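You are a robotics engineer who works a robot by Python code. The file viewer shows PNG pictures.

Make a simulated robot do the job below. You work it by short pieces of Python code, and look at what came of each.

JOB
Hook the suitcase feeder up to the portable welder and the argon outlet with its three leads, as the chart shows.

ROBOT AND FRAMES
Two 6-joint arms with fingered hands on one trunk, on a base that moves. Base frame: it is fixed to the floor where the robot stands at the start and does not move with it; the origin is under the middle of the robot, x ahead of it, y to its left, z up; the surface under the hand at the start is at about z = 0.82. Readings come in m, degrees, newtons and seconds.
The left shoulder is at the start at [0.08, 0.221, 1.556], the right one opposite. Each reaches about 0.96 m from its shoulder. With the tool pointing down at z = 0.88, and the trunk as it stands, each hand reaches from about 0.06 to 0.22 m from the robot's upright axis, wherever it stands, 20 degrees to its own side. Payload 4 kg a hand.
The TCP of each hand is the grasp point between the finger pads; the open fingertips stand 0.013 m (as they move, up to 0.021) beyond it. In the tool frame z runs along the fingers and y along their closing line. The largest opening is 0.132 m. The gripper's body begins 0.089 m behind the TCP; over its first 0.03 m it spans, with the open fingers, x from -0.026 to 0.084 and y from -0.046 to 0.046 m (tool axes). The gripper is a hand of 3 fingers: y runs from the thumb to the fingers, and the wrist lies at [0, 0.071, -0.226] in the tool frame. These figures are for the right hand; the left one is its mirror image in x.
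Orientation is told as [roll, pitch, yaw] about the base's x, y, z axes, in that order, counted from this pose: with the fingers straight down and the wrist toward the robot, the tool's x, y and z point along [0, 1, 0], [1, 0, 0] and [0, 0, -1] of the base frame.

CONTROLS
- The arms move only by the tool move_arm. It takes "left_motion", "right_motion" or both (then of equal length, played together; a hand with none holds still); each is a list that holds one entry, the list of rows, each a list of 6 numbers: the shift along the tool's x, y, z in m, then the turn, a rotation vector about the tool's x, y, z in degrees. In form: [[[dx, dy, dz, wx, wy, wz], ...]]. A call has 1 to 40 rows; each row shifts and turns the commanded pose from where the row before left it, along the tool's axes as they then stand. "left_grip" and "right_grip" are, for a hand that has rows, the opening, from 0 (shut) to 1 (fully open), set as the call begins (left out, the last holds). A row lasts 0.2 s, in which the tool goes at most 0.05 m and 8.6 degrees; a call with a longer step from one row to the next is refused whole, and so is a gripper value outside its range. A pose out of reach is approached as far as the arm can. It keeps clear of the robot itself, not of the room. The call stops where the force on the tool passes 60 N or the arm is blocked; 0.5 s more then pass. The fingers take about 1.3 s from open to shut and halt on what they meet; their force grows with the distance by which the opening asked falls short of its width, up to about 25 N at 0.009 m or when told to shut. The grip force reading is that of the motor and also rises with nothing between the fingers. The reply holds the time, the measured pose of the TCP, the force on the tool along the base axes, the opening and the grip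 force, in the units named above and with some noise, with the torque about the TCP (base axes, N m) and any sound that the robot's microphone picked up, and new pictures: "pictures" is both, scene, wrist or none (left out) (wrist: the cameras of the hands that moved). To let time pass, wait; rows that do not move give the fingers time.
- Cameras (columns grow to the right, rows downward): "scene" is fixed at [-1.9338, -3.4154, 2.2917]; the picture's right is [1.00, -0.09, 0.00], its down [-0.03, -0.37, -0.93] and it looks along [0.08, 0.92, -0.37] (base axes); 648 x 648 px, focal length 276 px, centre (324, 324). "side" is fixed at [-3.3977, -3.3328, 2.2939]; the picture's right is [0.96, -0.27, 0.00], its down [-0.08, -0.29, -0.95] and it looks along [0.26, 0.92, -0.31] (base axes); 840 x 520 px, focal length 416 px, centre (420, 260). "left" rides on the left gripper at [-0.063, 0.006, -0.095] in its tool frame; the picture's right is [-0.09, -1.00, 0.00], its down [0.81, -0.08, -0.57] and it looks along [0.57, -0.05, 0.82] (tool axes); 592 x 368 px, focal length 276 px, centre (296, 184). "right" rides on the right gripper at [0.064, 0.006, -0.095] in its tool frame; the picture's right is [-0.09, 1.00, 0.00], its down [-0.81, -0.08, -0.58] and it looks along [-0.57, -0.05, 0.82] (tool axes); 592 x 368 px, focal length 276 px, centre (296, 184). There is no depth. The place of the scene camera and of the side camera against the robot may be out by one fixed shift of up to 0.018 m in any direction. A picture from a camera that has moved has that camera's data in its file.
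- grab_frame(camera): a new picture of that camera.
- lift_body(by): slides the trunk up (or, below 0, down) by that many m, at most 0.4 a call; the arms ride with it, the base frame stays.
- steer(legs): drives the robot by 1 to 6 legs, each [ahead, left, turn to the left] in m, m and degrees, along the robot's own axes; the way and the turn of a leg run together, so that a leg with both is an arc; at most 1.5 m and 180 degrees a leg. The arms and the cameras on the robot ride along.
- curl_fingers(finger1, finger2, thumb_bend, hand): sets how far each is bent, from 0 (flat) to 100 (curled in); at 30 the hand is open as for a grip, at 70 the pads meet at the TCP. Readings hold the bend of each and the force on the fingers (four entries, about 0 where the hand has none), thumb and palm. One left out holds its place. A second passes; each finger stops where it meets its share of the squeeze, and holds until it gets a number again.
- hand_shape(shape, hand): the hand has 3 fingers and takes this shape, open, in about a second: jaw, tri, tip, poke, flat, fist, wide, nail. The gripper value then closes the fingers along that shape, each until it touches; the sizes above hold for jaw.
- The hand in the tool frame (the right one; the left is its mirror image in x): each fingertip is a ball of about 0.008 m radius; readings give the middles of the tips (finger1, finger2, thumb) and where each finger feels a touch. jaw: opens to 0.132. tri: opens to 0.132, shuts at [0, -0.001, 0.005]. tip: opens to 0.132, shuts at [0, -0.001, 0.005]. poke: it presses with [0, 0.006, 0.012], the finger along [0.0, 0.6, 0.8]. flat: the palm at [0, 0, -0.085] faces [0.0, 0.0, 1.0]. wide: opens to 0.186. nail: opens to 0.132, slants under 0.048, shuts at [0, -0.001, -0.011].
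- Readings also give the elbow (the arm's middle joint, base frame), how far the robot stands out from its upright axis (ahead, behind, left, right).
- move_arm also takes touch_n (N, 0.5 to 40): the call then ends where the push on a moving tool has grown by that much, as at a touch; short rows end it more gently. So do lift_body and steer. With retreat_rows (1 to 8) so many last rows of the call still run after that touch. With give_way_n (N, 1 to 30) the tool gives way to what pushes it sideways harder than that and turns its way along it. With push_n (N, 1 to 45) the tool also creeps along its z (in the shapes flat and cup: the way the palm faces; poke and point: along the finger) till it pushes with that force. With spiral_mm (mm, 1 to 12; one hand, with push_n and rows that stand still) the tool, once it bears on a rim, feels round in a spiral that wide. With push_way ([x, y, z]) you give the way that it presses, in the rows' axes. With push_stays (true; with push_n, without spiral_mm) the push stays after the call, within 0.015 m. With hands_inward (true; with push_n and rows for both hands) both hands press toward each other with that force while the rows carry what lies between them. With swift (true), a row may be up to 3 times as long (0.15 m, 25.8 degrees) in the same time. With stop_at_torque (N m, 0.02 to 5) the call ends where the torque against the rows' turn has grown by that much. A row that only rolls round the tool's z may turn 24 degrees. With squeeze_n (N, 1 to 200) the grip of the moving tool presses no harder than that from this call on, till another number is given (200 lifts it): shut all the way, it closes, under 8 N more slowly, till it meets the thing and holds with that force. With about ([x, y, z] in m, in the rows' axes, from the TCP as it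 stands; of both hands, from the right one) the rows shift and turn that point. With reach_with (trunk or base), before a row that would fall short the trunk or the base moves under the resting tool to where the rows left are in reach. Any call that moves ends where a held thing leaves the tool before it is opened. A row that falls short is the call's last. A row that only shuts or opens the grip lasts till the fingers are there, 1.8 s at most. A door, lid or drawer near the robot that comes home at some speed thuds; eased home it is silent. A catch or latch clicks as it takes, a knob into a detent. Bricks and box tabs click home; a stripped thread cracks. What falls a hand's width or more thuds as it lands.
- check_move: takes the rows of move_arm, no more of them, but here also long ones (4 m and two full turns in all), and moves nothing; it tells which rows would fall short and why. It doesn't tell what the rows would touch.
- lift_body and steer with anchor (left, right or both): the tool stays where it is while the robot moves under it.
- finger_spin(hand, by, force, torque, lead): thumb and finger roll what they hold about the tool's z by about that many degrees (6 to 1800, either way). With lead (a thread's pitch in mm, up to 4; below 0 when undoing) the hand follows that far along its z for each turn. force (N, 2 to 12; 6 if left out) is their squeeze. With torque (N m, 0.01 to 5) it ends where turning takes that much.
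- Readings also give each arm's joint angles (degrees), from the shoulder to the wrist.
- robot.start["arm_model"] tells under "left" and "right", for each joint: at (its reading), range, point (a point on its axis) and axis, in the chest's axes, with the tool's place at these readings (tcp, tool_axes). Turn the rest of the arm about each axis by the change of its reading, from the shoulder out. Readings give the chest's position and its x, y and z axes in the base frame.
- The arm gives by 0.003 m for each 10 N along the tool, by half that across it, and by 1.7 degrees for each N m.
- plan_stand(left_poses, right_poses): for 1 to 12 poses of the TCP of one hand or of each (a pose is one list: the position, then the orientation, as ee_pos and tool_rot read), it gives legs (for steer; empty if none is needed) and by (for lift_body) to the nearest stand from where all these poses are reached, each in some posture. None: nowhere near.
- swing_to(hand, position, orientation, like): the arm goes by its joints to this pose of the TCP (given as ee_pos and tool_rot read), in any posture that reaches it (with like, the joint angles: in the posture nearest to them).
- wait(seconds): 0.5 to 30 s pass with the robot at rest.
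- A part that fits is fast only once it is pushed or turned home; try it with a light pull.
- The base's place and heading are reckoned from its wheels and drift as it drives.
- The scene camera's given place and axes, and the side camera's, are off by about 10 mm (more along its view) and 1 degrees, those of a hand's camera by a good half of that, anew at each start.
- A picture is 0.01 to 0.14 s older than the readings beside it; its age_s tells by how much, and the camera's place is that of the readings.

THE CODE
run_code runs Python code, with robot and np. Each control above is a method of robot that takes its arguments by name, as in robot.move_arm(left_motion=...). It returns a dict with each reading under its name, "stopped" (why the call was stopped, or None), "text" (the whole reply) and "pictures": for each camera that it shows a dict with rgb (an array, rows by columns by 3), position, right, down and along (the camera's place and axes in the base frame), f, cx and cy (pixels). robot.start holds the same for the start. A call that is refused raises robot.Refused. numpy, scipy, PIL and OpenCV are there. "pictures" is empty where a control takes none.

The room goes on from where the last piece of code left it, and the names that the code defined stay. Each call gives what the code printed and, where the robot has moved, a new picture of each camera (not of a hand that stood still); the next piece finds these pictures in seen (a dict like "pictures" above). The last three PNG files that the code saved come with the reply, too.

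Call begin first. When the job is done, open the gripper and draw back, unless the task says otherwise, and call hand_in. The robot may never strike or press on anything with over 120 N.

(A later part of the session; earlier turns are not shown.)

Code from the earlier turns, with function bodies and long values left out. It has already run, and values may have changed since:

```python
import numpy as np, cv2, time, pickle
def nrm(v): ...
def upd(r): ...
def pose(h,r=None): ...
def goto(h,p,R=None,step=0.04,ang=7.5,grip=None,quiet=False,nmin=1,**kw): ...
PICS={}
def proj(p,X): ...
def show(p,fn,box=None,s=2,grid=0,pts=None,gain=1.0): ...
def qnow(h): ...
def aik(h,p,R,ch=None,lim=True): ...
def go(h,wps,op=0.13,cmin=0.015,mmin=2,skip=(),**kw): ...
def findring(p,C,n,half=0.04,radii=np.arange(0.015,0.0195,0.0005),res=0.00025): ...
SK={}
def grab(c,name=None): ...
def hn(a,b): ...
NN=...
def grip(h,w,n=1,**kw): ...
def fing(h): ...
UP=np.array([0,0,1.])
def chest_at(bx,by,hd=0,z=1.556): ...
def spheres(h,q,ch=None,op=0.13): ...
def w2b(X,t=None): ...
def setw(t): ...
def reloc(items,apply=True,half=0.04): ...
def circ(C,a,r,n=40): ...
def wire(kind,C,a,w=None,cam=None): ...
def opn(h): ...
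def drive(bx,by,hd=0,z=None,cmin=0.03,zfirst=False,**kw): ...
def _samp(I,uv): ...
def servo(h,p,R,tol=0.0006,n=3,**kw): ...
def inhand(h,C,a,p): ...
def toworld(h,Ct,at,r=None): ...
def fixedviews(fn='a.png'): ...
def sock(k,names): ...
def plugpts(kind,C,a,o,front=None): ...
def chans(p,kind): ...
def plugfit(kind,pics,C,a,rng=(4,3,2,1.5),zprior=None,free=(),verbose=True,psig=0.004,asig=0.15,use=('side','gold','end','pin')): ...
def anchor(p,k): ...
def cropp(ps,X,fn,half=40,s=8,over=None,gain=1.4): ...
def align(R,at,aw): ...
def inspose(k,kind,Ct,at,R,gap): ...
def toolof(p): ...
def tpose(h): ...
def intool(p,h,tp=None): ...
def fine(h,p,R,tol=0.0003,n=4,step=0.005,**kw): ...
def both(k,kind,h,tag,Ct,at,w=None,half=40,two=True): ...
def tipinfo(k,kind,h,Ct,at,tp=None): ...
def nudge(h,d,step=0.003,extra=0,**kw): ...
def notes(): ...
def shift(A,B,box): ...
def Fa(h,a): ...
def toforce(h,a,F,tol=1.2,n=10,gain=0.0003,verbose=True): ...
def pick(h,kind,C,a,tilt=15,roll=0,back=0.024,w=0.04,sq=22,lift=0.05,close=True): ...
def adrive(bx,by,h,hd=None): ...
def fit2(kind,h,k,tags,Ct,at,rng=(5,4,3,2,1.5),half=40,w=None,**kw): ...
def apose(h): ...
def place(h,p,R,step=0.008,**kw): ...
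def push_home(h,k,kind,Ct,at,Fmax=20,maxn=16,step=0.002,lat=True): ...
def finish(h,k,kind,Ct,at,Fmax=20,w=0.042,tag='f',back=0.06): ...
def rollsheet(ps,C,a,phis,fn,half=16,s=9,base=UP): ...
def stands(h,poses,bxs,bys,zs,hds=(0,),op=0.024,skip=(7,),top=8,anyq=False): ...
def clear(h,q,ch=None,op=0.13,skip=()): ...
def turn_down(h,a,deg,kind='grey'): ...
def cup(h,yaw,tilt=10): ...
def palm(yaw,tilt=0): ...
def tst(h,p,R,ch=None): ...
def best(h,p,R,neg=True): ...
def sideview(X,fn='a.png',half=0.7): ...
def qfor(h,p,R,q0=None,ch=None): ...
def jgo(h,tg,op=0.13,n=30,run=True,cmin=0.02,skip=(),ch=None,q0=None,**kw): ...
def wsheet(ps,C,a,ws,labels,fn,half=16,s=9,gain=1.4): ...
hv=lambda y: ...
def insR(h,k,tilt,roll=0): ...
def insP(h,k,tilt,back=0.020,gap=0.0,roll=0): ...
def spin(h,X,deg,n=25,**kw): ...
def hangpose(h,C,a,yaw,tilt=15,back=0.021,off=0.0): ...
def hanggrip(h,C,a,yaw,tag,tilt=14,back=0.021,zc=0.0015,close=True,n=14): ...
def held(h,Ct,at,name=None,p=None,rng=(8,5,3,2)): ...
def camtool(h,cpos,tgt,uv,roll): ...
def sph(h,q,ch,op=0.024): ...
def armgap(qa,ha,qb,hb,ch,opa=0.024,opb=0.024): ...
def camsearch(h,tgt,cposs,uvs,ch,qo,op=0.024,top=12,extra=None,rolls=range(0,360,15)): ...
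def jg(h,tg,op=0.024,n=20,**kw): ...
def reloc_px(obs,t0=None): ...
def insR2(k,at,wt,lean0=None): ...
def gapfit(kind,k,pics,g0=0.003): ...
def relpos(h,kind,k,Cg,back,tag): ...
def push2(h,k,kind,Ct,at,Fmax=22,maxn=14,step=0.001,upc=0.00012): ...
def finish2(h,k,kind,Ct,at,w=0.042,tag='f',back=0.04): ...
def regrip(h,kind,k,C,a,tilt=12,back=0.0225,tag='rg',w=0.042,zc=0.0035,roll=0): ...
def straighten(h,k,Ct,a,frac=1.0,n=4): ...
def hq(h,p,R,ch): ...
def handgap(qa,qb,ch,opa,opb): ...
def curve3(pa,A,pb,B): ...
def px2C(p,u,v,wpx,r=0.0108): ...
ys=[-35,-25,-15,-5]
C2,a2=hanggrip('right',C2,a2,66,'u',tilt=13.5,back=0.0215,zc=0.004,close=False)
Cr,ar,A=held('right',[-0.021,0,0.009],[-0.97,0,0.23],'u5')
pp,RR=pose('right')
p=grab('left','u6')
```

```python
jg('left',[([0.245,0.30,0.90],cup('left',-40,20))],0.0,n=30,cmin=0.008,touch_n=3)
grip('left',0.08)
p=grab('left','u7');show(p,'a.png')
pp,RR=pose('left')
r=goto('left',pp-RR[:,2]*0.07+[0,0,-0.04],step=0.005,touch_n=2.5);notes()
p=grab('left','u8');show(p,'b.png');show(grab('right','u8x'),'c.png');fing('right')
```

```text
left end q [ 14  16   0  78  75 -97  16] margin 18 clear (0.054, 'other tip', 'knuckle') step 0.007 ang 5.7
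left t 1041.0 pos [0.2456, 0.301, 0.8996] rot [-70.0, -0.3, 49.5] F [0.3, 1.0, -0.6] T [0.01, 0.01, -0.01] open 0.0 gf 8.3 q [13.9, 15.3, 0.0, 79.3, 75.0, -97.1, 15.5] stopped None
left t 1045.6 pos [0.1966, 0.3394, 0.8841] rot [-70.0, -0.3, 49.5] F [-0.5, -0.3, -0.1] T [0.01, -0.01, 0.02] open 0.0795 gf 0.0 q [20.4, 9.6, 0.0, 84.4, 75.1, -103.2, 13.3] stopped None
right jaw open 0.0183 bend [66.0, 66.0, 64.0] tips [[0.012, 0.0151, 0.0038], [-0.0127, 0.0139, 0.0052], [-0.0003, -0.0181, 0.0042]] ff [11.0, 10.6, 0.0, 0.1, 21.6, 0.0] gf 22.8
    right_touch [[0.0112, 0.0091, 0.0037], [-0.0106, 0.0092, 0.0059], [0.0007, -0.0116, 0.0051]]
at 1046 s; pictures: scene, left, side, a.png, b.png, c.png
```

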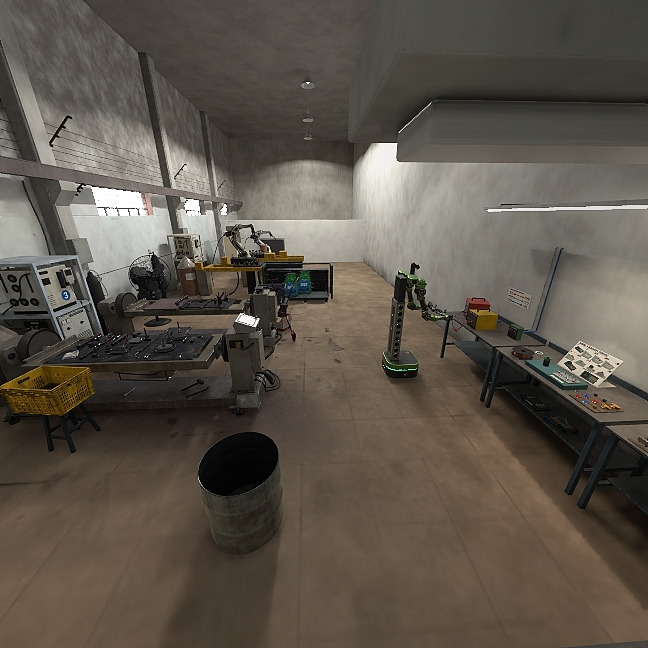

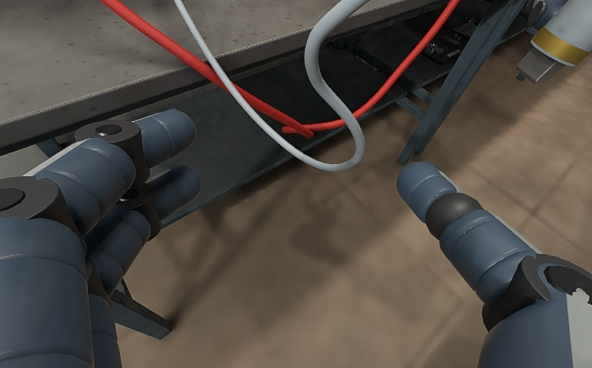

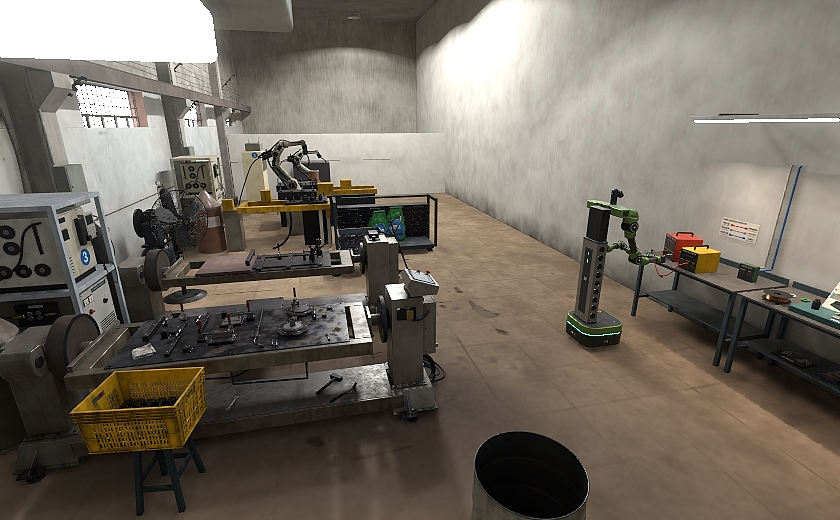

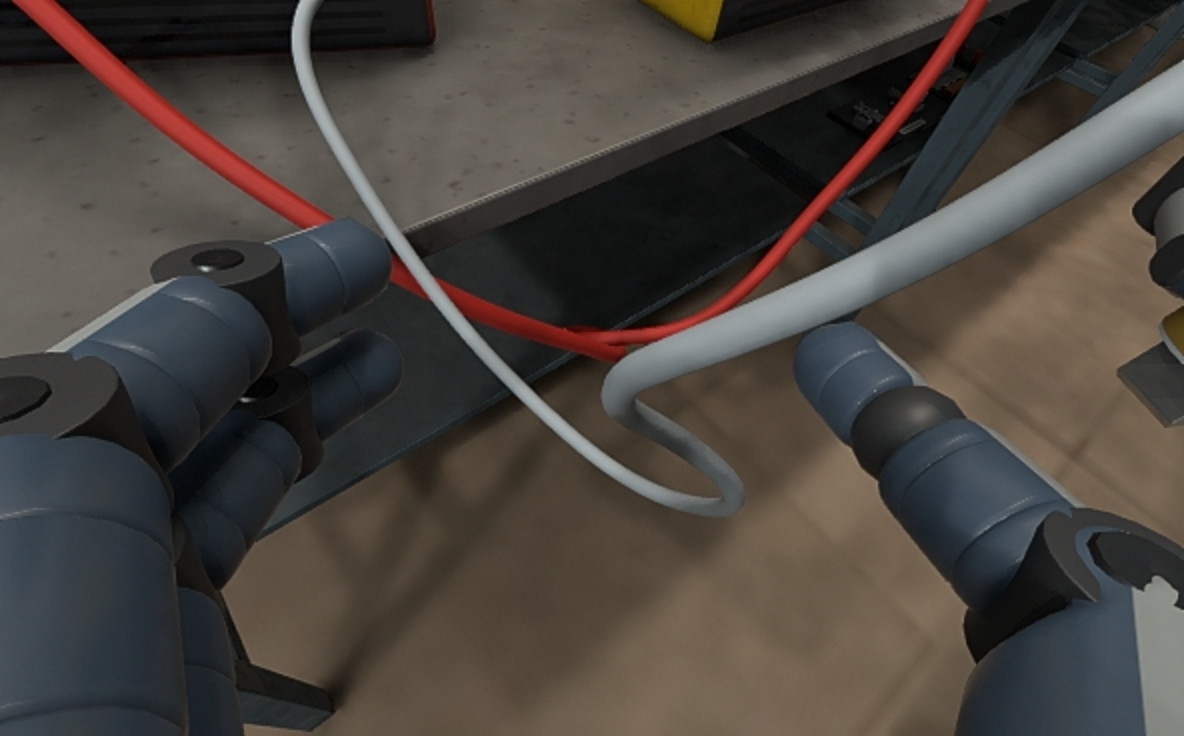

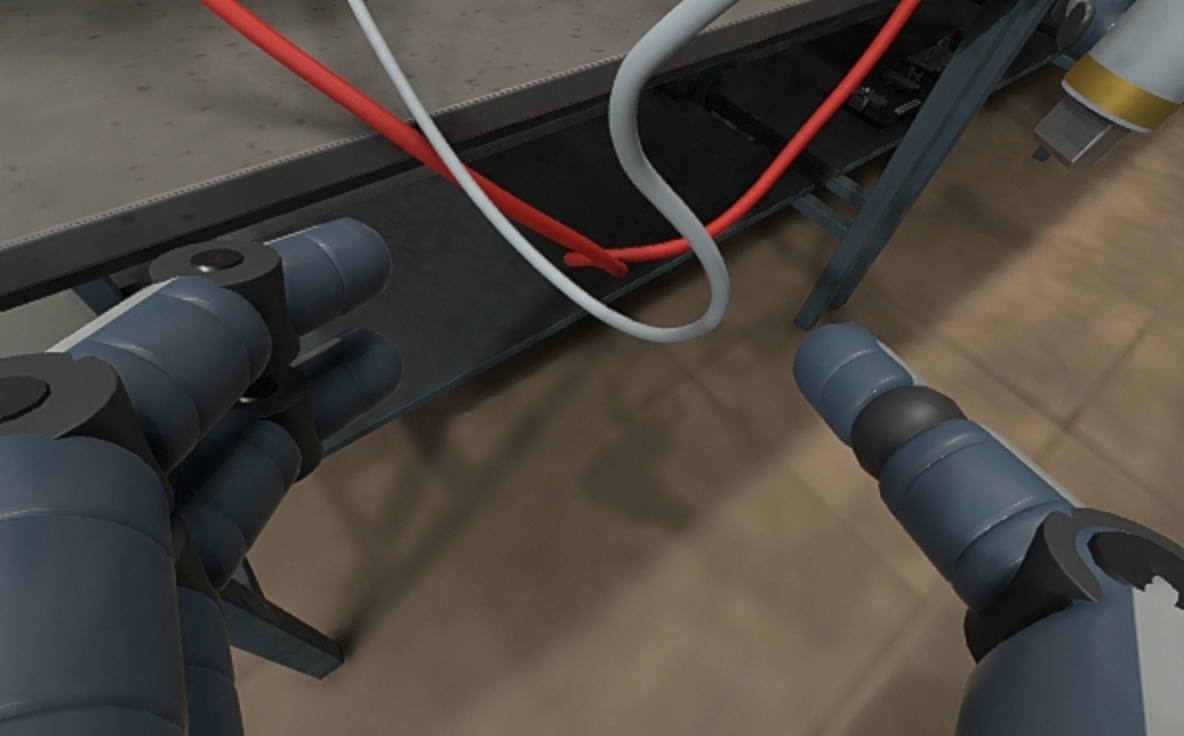

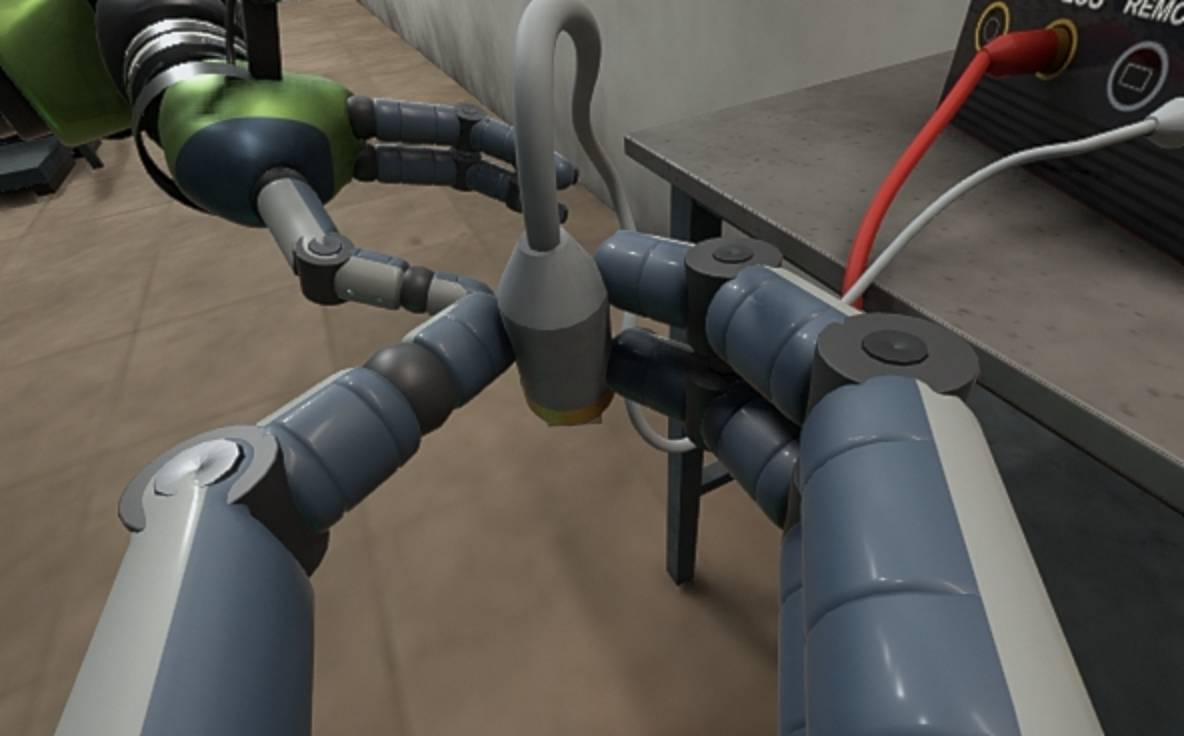

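```python
jg('left',[([0.17,0.45,0.98],cup('left',-30,25))],0.08,n=14)
STAND=(-0.2,0.1,0,1.5);ch=chest_at(*STAND)
pr,Rr=insP('right','CONTROL',19,gap=0.09);pr=pr+[0,0,0.06]
qRp=[q for q in aik('right',pr,Rr,ch) if q[5]<0][0];print(np.round(qRp),pr)
qo=[[q for q in aik('right',*insP('right','CONTROL',19,gap=g),ch) if q[5]<0][0] for g in(0,0.05)]+[qRp]
jgo('right',[qRp],0.024,n=40,run=False)
tg=SK['CONTROL']+NN['CONTROL']*0.01
def okl(p,R):
    pts=[p,p+R@[0,0.05,-0.04],p+R@[0,-0.05,-0.04],p+R@[-0.064,0,-0.095],p+R@[0,0,-0.11],p+R@[0,0.07,-0.22]]
    return all(q[2]>0.93 or q[0]<0.27 for q in pts)
res=camsearch('left',tg,[(x,y,z) for x in(0.24,0.30,0.36) for y in(0.18,0.25) for z in(0.91,0.95)],[(296,100),(170,70),(420,60)],ch,qo,op=0.05,top=15,extra=okl)
```

```text
left end q [  33   11    0  101   78 -111   34] margin 4 clear (0.075, 'other tip', 'tip') step 0.020 ang 1.6
left t 1048.6 pos [0.1687, 0.4511, 0.9791] rot [-65.2, 0.0, 60.3] F [0.9, -0.1, -0.5] T [-0.02, 0.02, -0.01] open 0.0795 gf 0.0 q [33.2, 10.0, 0.0, 102.7, 77.7, -111.3, 34.2] stopped None
[ -28.    6.    0.   97.  -45. -105.  -65.] [0.3214 0.0039 0.9594]
right end q [ -28    6    0   97  -45 -105  -65] margin 10 clear (0.103, 'column', 'upper') step 0.013 ang 6.9
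    [0.17 0.2  0.93] x [0.03 0.1  0.99] z [ 0.41  0.91 -0.11]
    [0.16 0.21 0.92] x [-0.03  0.17  0.99] z [ 0.39  0.91 -0.14]
    [0.14 0.22 0.88] x [-0.24  0.38  0.89] z [ 0.35  0.89 -0.29]
    [0.12 0.21 0.81] x [-0.62  0.59  0.52] z [ 0.27  0.78 -0.56]
    [0.1  0.15 0.77] x [-0.89  0.45  0.01] z [ 0.24  0.5  -0.83]
    [0.1  0.09 0.78] x [-0.95  0.17 -0.26] z [ 0.28  0.18 -0.94]
    [0.1  0.06 0.79] x [-0.95  0.04 -0.32] z [ 0.32  0.02 -0.95]
(np.float64(39.5), (0.24, 0.25, 0.91), (170, 70), 180, (0.079, 'redloop', 'cam'), np.float64(0.099), [-16, -18, 0, 94, -86, -24, -8]) [0.33 0.2  0.94] x [ 0.28 -0.15  0.95] z [ 0.8  -0.5  -0.31]
(np.float64(37.6), (0.24, 0.25, 0.91), (170, 70), 195, (0.083, 'redloop', 'cam'), np.float64(0.094), [-20, -19, 0, 89, -119, -34, 17]) [0.32 0.2  0.95] x [ 0.08 -0.3   0.95] z [ 0.85 -0.47 -0.22]
(np.float64(35.9), (0.24, 0.25, 0.95), (420, 60), 255, (0.06, 'redloop', 'tip'), np.float64(0.09), [0, -19, 0, 86, 117, -55, 50]) [0.25 0.16 0.9 ] x [-0.73 -0.68 -0.1 ] z [ 0.61 -0.58 -0.54]
(np.float64(35.5), (0.24, 0.25, 0.91), (420, 60), 180, (0.065, 'column', 'upper'), np.float64(0.089), [5, -15, 0, 87, 105, -42, 136]) [0.26 0.15 0.94] x [-0.16 -0.34  0.93] z [ 0.27 -0.92 -0.29]
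(np.float64(35.1), (0.24, 0.25, 0.91), (420, 60), 225, (0.066, 'column', 'upper'), np.float64(0.088), [0, -17, 0, 81, 127, -52, 72]) [0.25 0.15 0.9 ] x [-0.63 -0.65  0.42] z [ 0.48 -0.76 -0.45]
(np.float64(34.8), (0.24, 0.25, 0.91), (420, 60), 210, (0.064, 'column', 'upper'), np.float64(0.087), [1, -17, 0, 84, 122, -47, 92]) [0.25 0.15 0.92] x [-0.51 -0.58  0.64] z [ 0.4  -0.82 -0.42]
(np.float64(34.8), (0.24, 0.25, 0.95), (170, 70), 150, (0.082, 'column', 'upper'), np.float64(0.087), [-9, -13, 0, 104, -17, -49, -69]) [0.34 0.21 0.94] x [0.7  0.06 0.71] z [ 0.62 -0.55 -0.56]
(np.float64(34.7), (0.24, 0.25, 0.91), (420, 60), 240, (0.05, 'redloop', 'tip'), np.float64(0.09), [0, -16, 0, 76, 129, -59, 54]) [0.25 0.15 0.89] x [-0.7  -0.69  0.18] z [ 0.56 -0.69 -0.45]
(np.float64(34.6), (0.24, 0.25, 0.91), (420, 60), 195, (0.063, 'column', 'upper'), np.float64(0.086), [3, -16, 0, 86, 114, -43, 113]) [0.25 0.15 0.93] x [-0.35 -0.47  0.81] z [ 0.33 -0.87 -0.36]
(33.6, (0.24, 0.25, 0.95), (420, 60), 270, (0.048, 'redloop', 'tip'), np.float64(0.094), [1, -17, 0, 81, 116, -62, 34]) [0.26 0.16 0.89] x [-0.71 -0.61 -0.35] z [ 0.69 -0.53 -0.49]
(np.float64(32.7), (0.3, 0.25, 0.95), (170, 70), 150, (0.093, 'table', 'tip'), np.float64(0.082), [-6, -3, 0, 95, -5, -47, -87]) [0.39 0.2  0.94] x [ 0.71 -0.07  0.7 ] z [ 0.5  -0.64 -0.58]
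(np.float64(32.3), (0.24, 0.25, 0.95), (420, 60), 240, (0.063, 'column', 'upper'), np.float64(0.081), [-1, -20, 0, 91, 116, -48, 67]) [0.25 0.15 0.92] x [-0.69 -0.71  0.16] z [ 0.53 -0.64 -0.56]
(np.float64(31.8), (0.24, 0.25, 0.95), (170, 70), 165, (0.083, 'column', 'upper'), np.float64(0.079), [-13, -17, 0, 105, -35, -38, -58]) [0.33 0.21 0.95] x [ 0.54 -0.09  0.84] z [ 0.7 -0.5 -0.5]
(np.float64(31.7), (0.24, 0.25, 0.95), (170, 70), 195, (0.092, 'column', 'upper'), np.float64(0.079), [-21, -20, 0, 99, -99, -32, -10]) [0.32 0.19 0.98] x [ 0.15 -0.39  0.91] z [ 0.83 -0.45 -0.33]
(np.float64(31.6), (0.24, 0.25, 0.95), (170, 70), 210, (0.094, 'column', 'upper'), np.float64(0.079), [-23, -20, 0, 93, -128, -39, 9]) [0.32 0.19 0.98] x [-0.06 -0.53  0.85] z [ 0.87 -0.44 -0.22]
at 1049 s; pictures: scene, left, side
```

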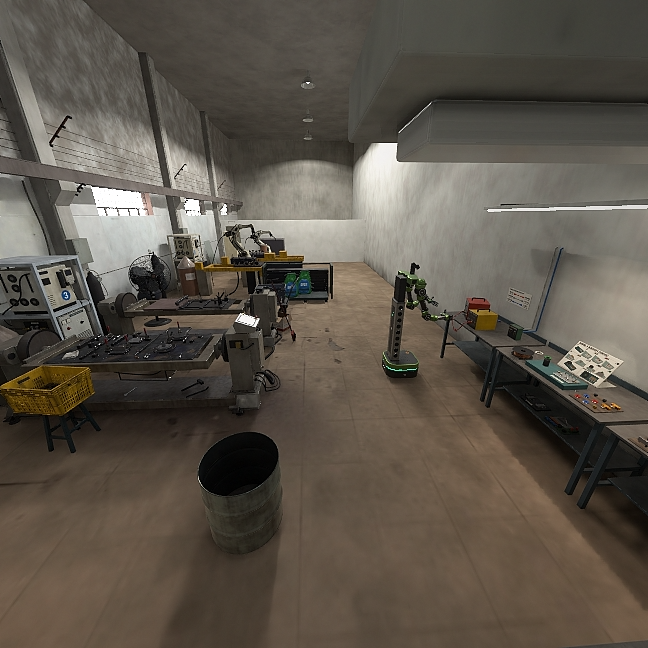

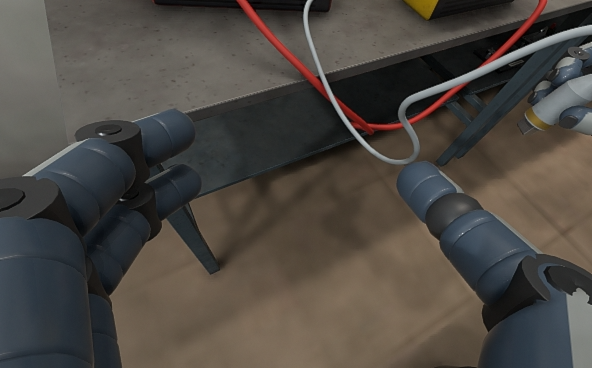

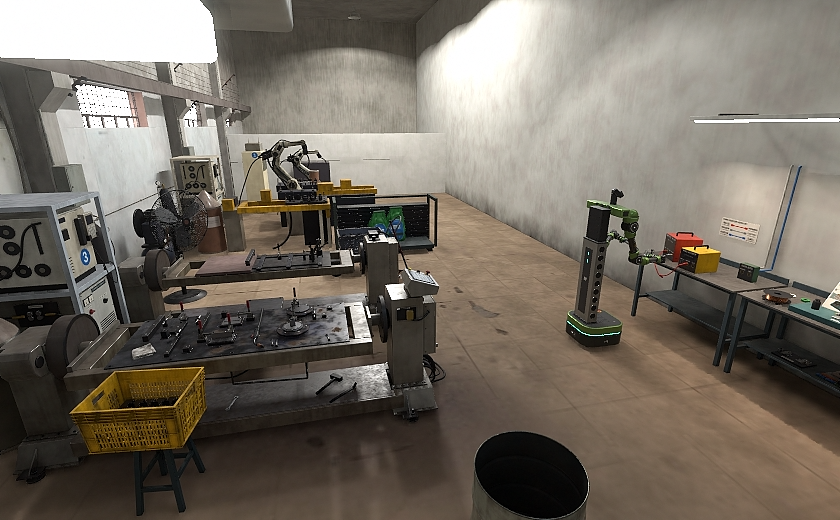

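```python
drive(-0.31,0.12,0.3,z=1.5,zfirst=True);notes()
jg('right',[qRp],n=36,cmin=0.015);fing('right')
pc,Rc=camtool('left',np.array([0.30,0.25,0.95]),tg,(170,70),150)
qLc=[q for q in aik('left',pc,Rc,ch) if q[5]<0 and abs(q[4])<60][0];print(np.round(qLc))
jgo('left',[qLc],0.05,n=36,run=False)
Cr,ar,A=held('right',Cr,ar,'v0',rng=(6,4,3,2))
show(PICS['v0'],'a.png',pts=[proj(PICS['v0'],SK[k]) for k in SK])
cropp([A],Cr+ar*0.008,'c.png',half=30,s=12,over=wire('grey',Cr,ar,np.array([0,1.,0])),gain=1.8)
```

```text
drive clear (9,)
lift None [-0.4139, 0.1544, 1.5018]
base [-0.31, 0.1216, -0.1] None
right end q [ -28    6    0   97  -45 -105  -65] margin 10 clear (0.103, 'column', 'upper') step 0.015 ang 7.6
right t 1061.7 pos [0.21, 0.0243, 0.96] rot [-19.0, 0.2, 88.9] F [1.1, -0.1, 0.1] T [0.01, 0.01, -0.04] open 0.0182 gf 23.1 q [-28.3, 5.2, 0.0, 98.3, -45.1, -105.4, -65.2] stopped None
right jaw open 0.0182 bend [66.0, 66.0, 64.0] tips [[0.012, 0.0142, 0.0054], [-0.0112, 0.0139, 0.0056], [0.0008, -0.0175, 0.0031]] ff [10.4, 10.3, 0.0, 0.0, 20.6, 0.1] gf 23.1
    right_touch [[0.0115, 0.0106, 0.0043], [-0.0109, 0.0087, 0.0063], [0.0002, -0.0115, 0.0038]]
[ -6.  -3.   0.  95.  -5. -47. -87.]
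left end q [ -6  -3   0  95  -5 -47 -87] margin 4 clear (0.084, 'other wrist', 'wrist') step 0.018 ang 9.3
    [0.27 0.42 1.14] x [-0.36  0.21 -0.91] z [ 0.79 -0.45 -0.42]
    [0.28 0.41 1.13] x [-0.31  0.26 -0.91] z [ 0.81 -0.42 -0.4 ]
    [0.32 0.39 1.1 ] x [-0.11  0.51 -0.85] z [ 0.89 -0.34 -0.31]
    [0.34 0.33 1.06] x [ 0.32  0.87 -0.36] z [ 0.89 -0.41 -0.19]
    [0.31 0.25 0.99] x [0.7  0.59 0.4 ] z [ 0.71 -0.63 -0.32]
    [0.28 0.22 0.95] x [0.74 0.08 0.67] z [ 0.55 -0.66 -0.52]
    [0.28 0.22 0.94] x [ 0.71 -0.07  0.7 ] z [ 0.5  -0.64 -0.58]
grey C [-0.0183 -0.0016  0.0096] a [-0.9323 -0.0262  0.3607] n [38] med px 0.09 sd mm [0.45 0.11 0.46] deg [0.2 0.4] {}
at 1062 s; pictures: scene, right, left, side, a.png, c.png
```

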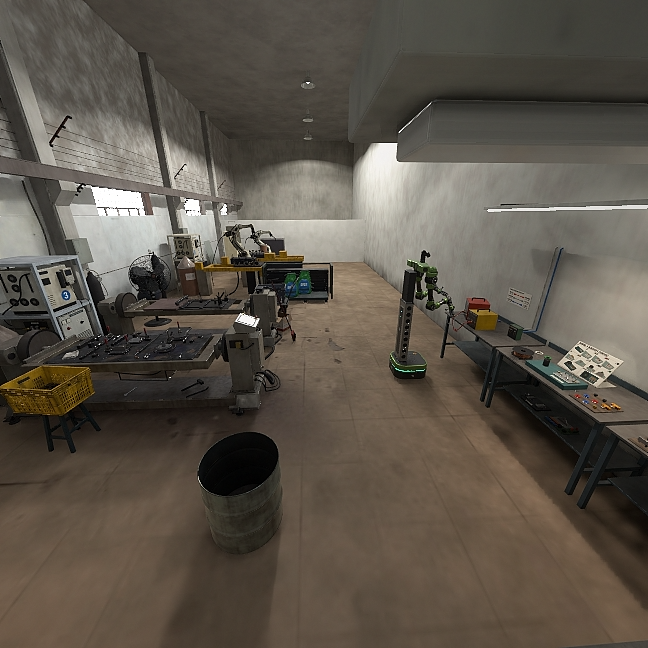

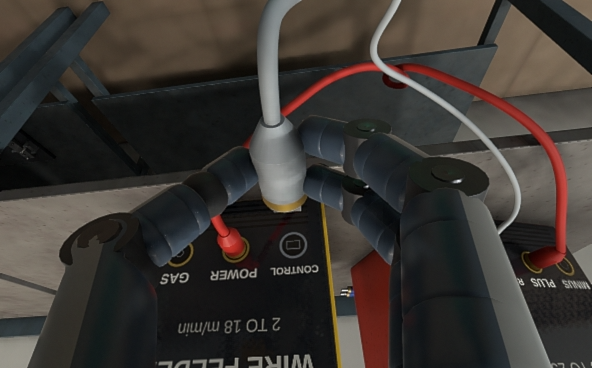

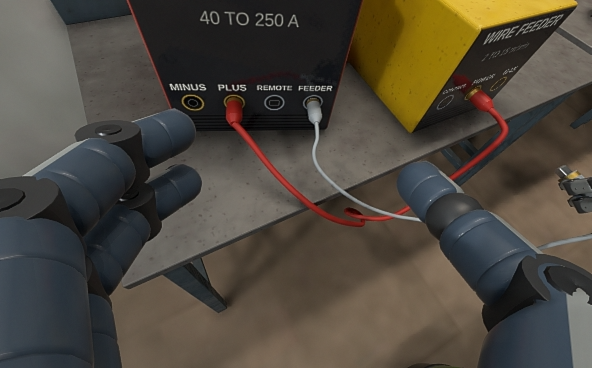

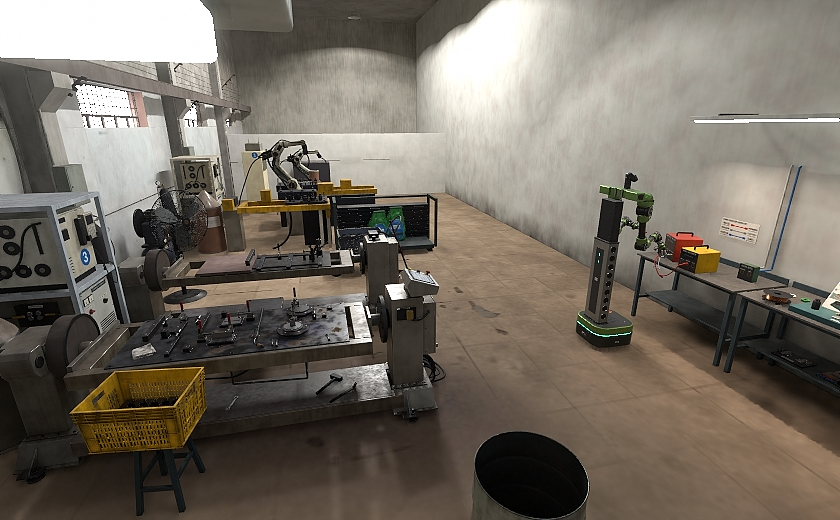

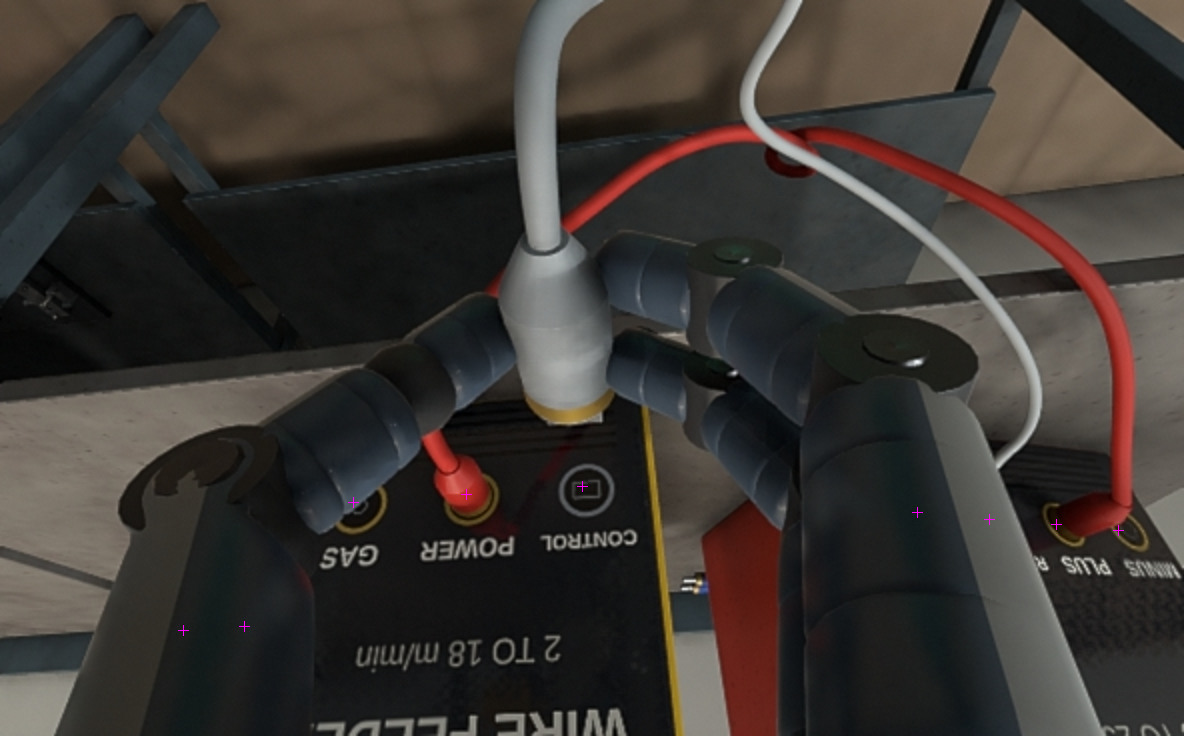

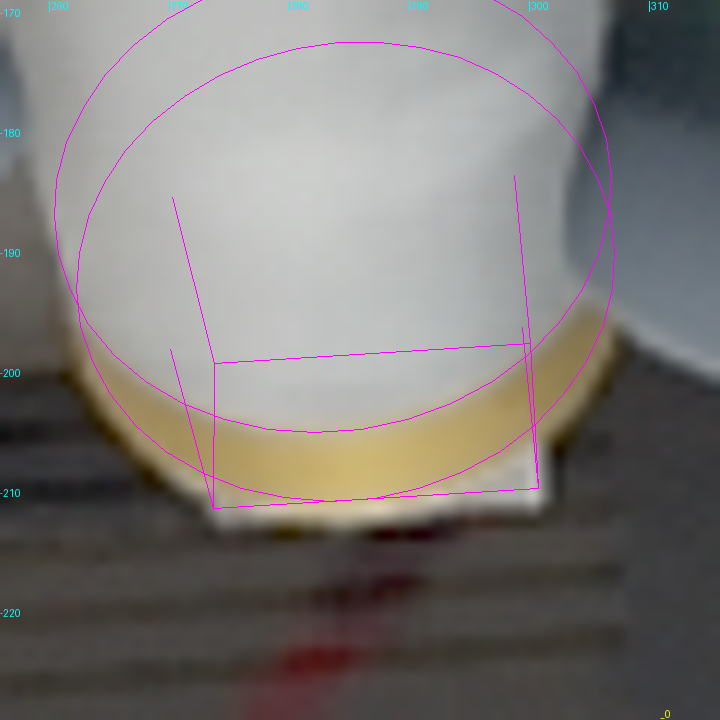

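```python
qm=(qnow('left')+qLc)/2
jg('left',[qm],0.05,n=20,grip=0.6);jg('left',[qLc],0.08,n=20)
drive(-0.205,0.10,0.0);notes()
grab('right','v1');grab('left','v1x')
show(PICS['v1x'],'a.png',pts=[proj(PICS['v1x'],SK[k]) for k in SK])
show(PICS['v1'],'b.png',pts=[proj(PICS['v1'],SK[k]) for k in SK])
```

```text
left end q [ 14   3   0  99  36 -79 -26] margin 4 clear (0.102, 'column', 'upper') step 0.013 ang 6.7
left t 1066.0 pos [0.3396, 0.3304, 1.056] rot [-61.9, -65.4, 39.6] F [0.7, 0.9, 0.3] T [-0.03, -0.02, 0.02] open 0.0798 gf 0.1 q [13.9, 2.9, 0.0, 99.4, 36.4, -79.4, -26.0] stopped None
left end q [ -6  -3   0  95  -5 -47 -87] margin 36 clear (0.084, 'other wrist', 'wrist') step 0.018 ang 9.3
left end q [ -6  -3   0  95  -5 -47 -87] margin 36 clear (0.084, 'other wrist', 'wrist') step 0.014 ang 7.2
left t 1071.4 pos [0.2754, 0.215, 0.9343] rot [50.6, -24.4, -122.8] F [-0.4, -0.6, 0.5] T [-0.03, 0.01, -0.02] open 0.0798 gf 0.1 q [-6.1, -3.9, 0.0, 95.3, -6.1, -46.8, -85.9] stopped None
drive clear (0.083, 'other wrist', 'wrist', 'left')
base [-0.2053, 0.0983, 0.3] None
at 1074 s; pictures: scene, right, left, side, a.png, b.png
```

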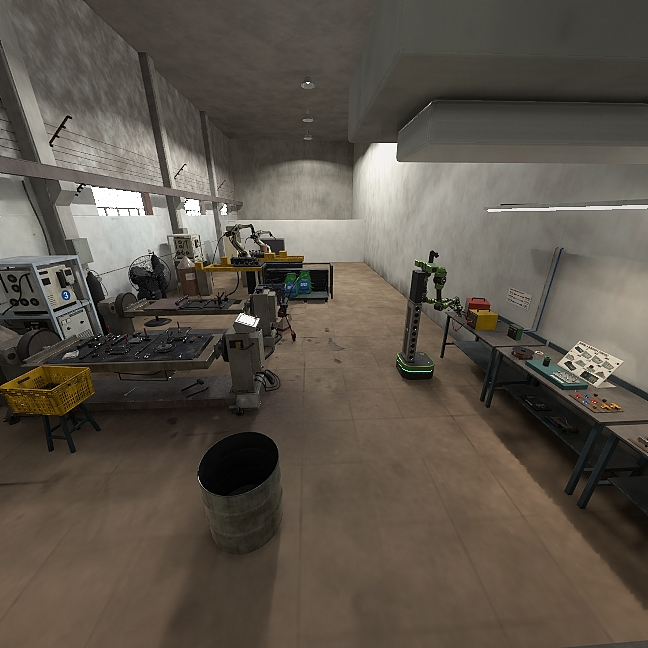

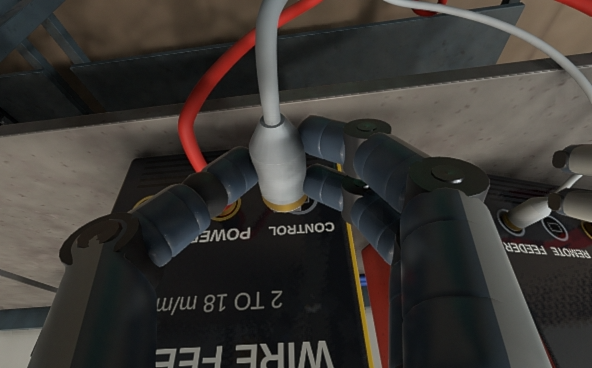

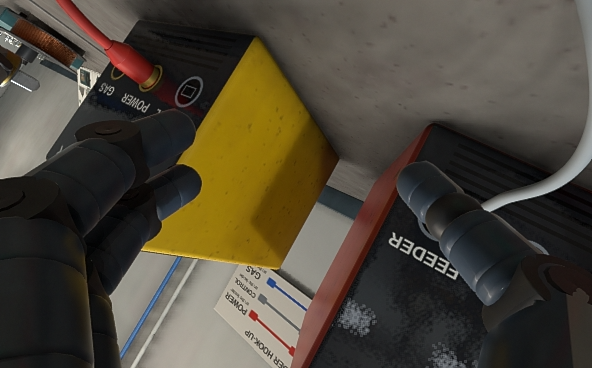

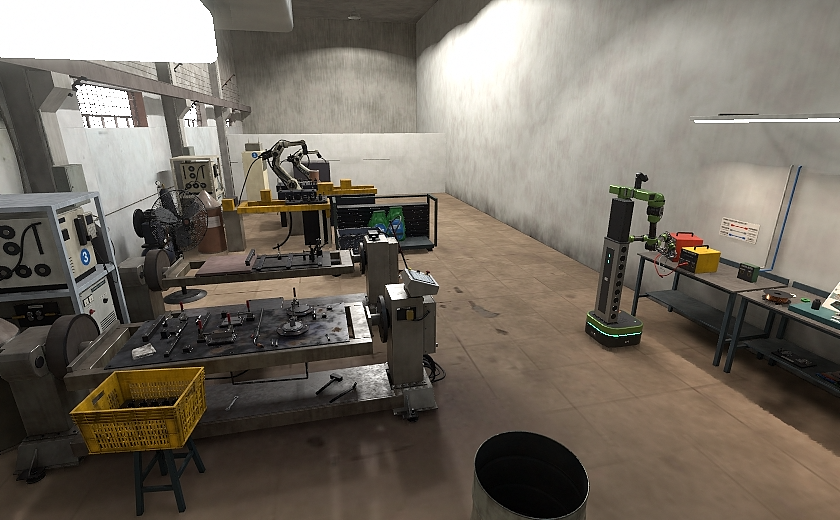

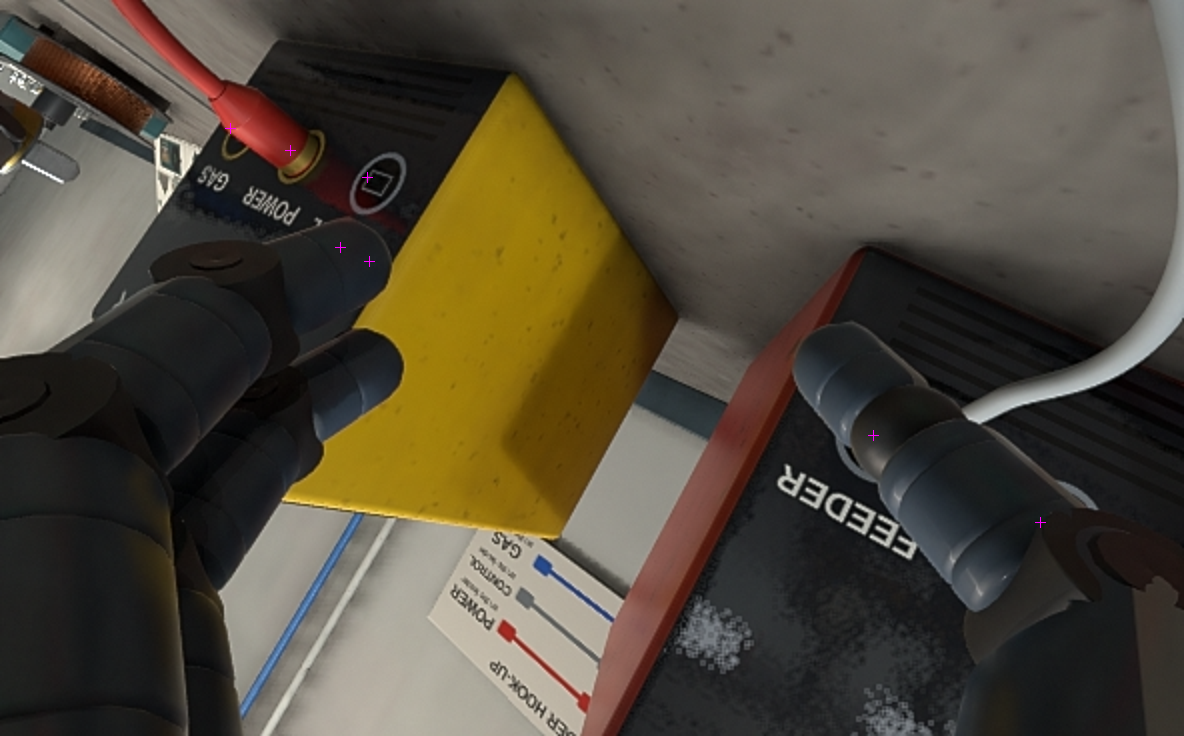

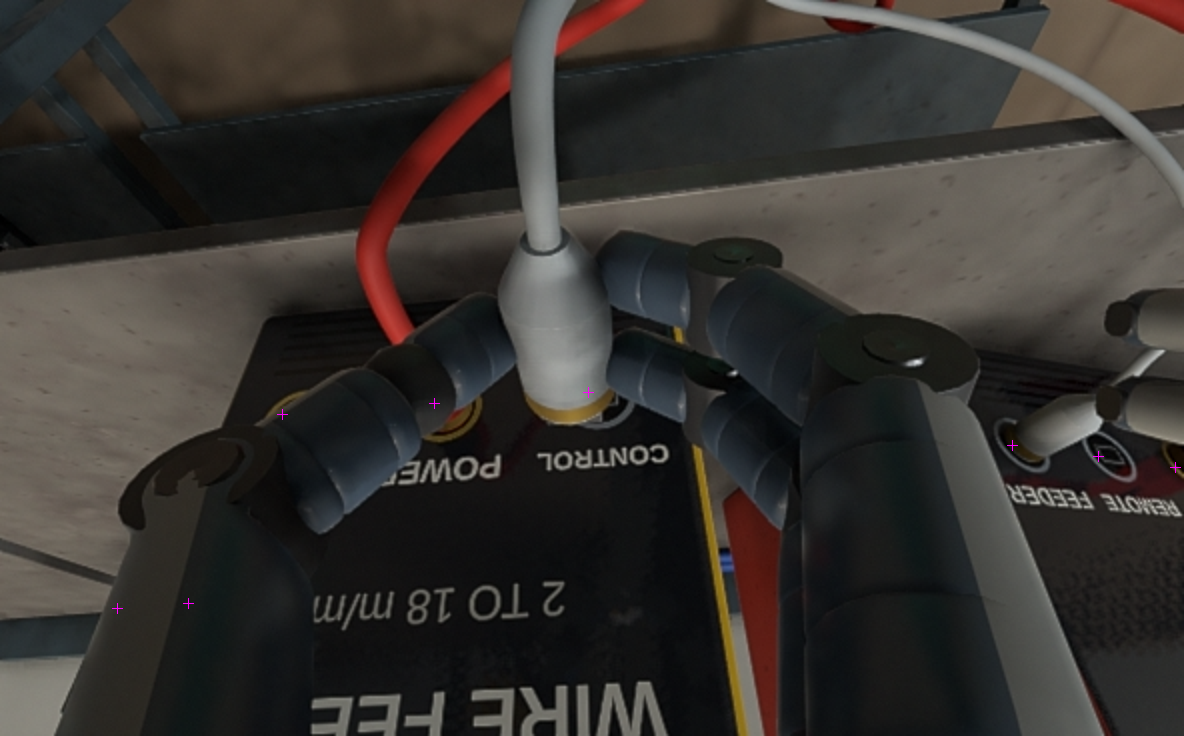

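```python
obs=[(n,k,findring(PICS[n],SK[k]+[0.002,0.005,0],NN[k],half=0.03)[0]) for n,k in(('v1x','CONTROL'),('v1','REMOTE'),('v1','FEEDER'))];print(obs)
reloc_px(obs);print(SK['CONTROL'],NN['CONTROL'])
wr=np.array([0,1.,0]);pose_R_hint=pose('right')[1];ar=nrm([-0.941,-0.026,0.338])
R=insR2('CONTROL',ar,wr);p,R=inspose('CONTROL','grey',Cr,ar,R,0.038)
go('right',[(p,R)],op=0.024,step=0.012,cmin=0.01,touch_n=5);notes()
grab('right','v2');grab('left','v2x')
X=sock('CONTROL',['v2','v2x'])
both('CONTROL','grey','right','v2',Cr,ar,wr,half=60)
```

```text
[('v1x', 'CONTROL', array([188.7189,  91.6179])), ('v1', 'REMOTE', array([554.4883, 227.2946])), ('v1', 'FEEDER', array([510.7252, 222.3248]))]
[0.0092 0.0391 0.0541] [-0.2  0.2 -0.   0.3  0.1 -0. ]
[0.4368 0.0045 0.8947] [-1.      0.0033  0.    ]
seg 0 end q [-25.  12.   0.  79. -44. -92. -60.] margin 13 maxjump 5
margin 13 clear (0.048, 'yel', 'tip')
right t 1077.3 pos [0.3652, 0.0042, 0.897] rot [-19.6, -0.1, 91.4] F [-0.4, 0.4, -1.0] T [-0.02, 0.0, 0.0] open 0.0183 gf 23.2 q [-24.8, 10.9, 0.0, 80.6, -43.8, -92.4, -60.4] stopped None
v2 r 0.0155 s 3118 off [ 0.   0.1 -0.5]
v2x r 0.0155 s 3464 off [-0.  -0.1  0. ]
CONTROL [0.4366 0.0046 0.8945] off [-0.2  0.1 -0.2] [array([0. , 0.3]), array([ 0. , -0.3])]
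tip: depth -38.1 left -2.2 up -1.0 mm; angle left 0.1 up -0.1 F [-0.4, 0.4, -1.0] T [-0.02, 0.0, 0.0]
at 1077 s; pictures: scene, right, side, a.png, b.png
```

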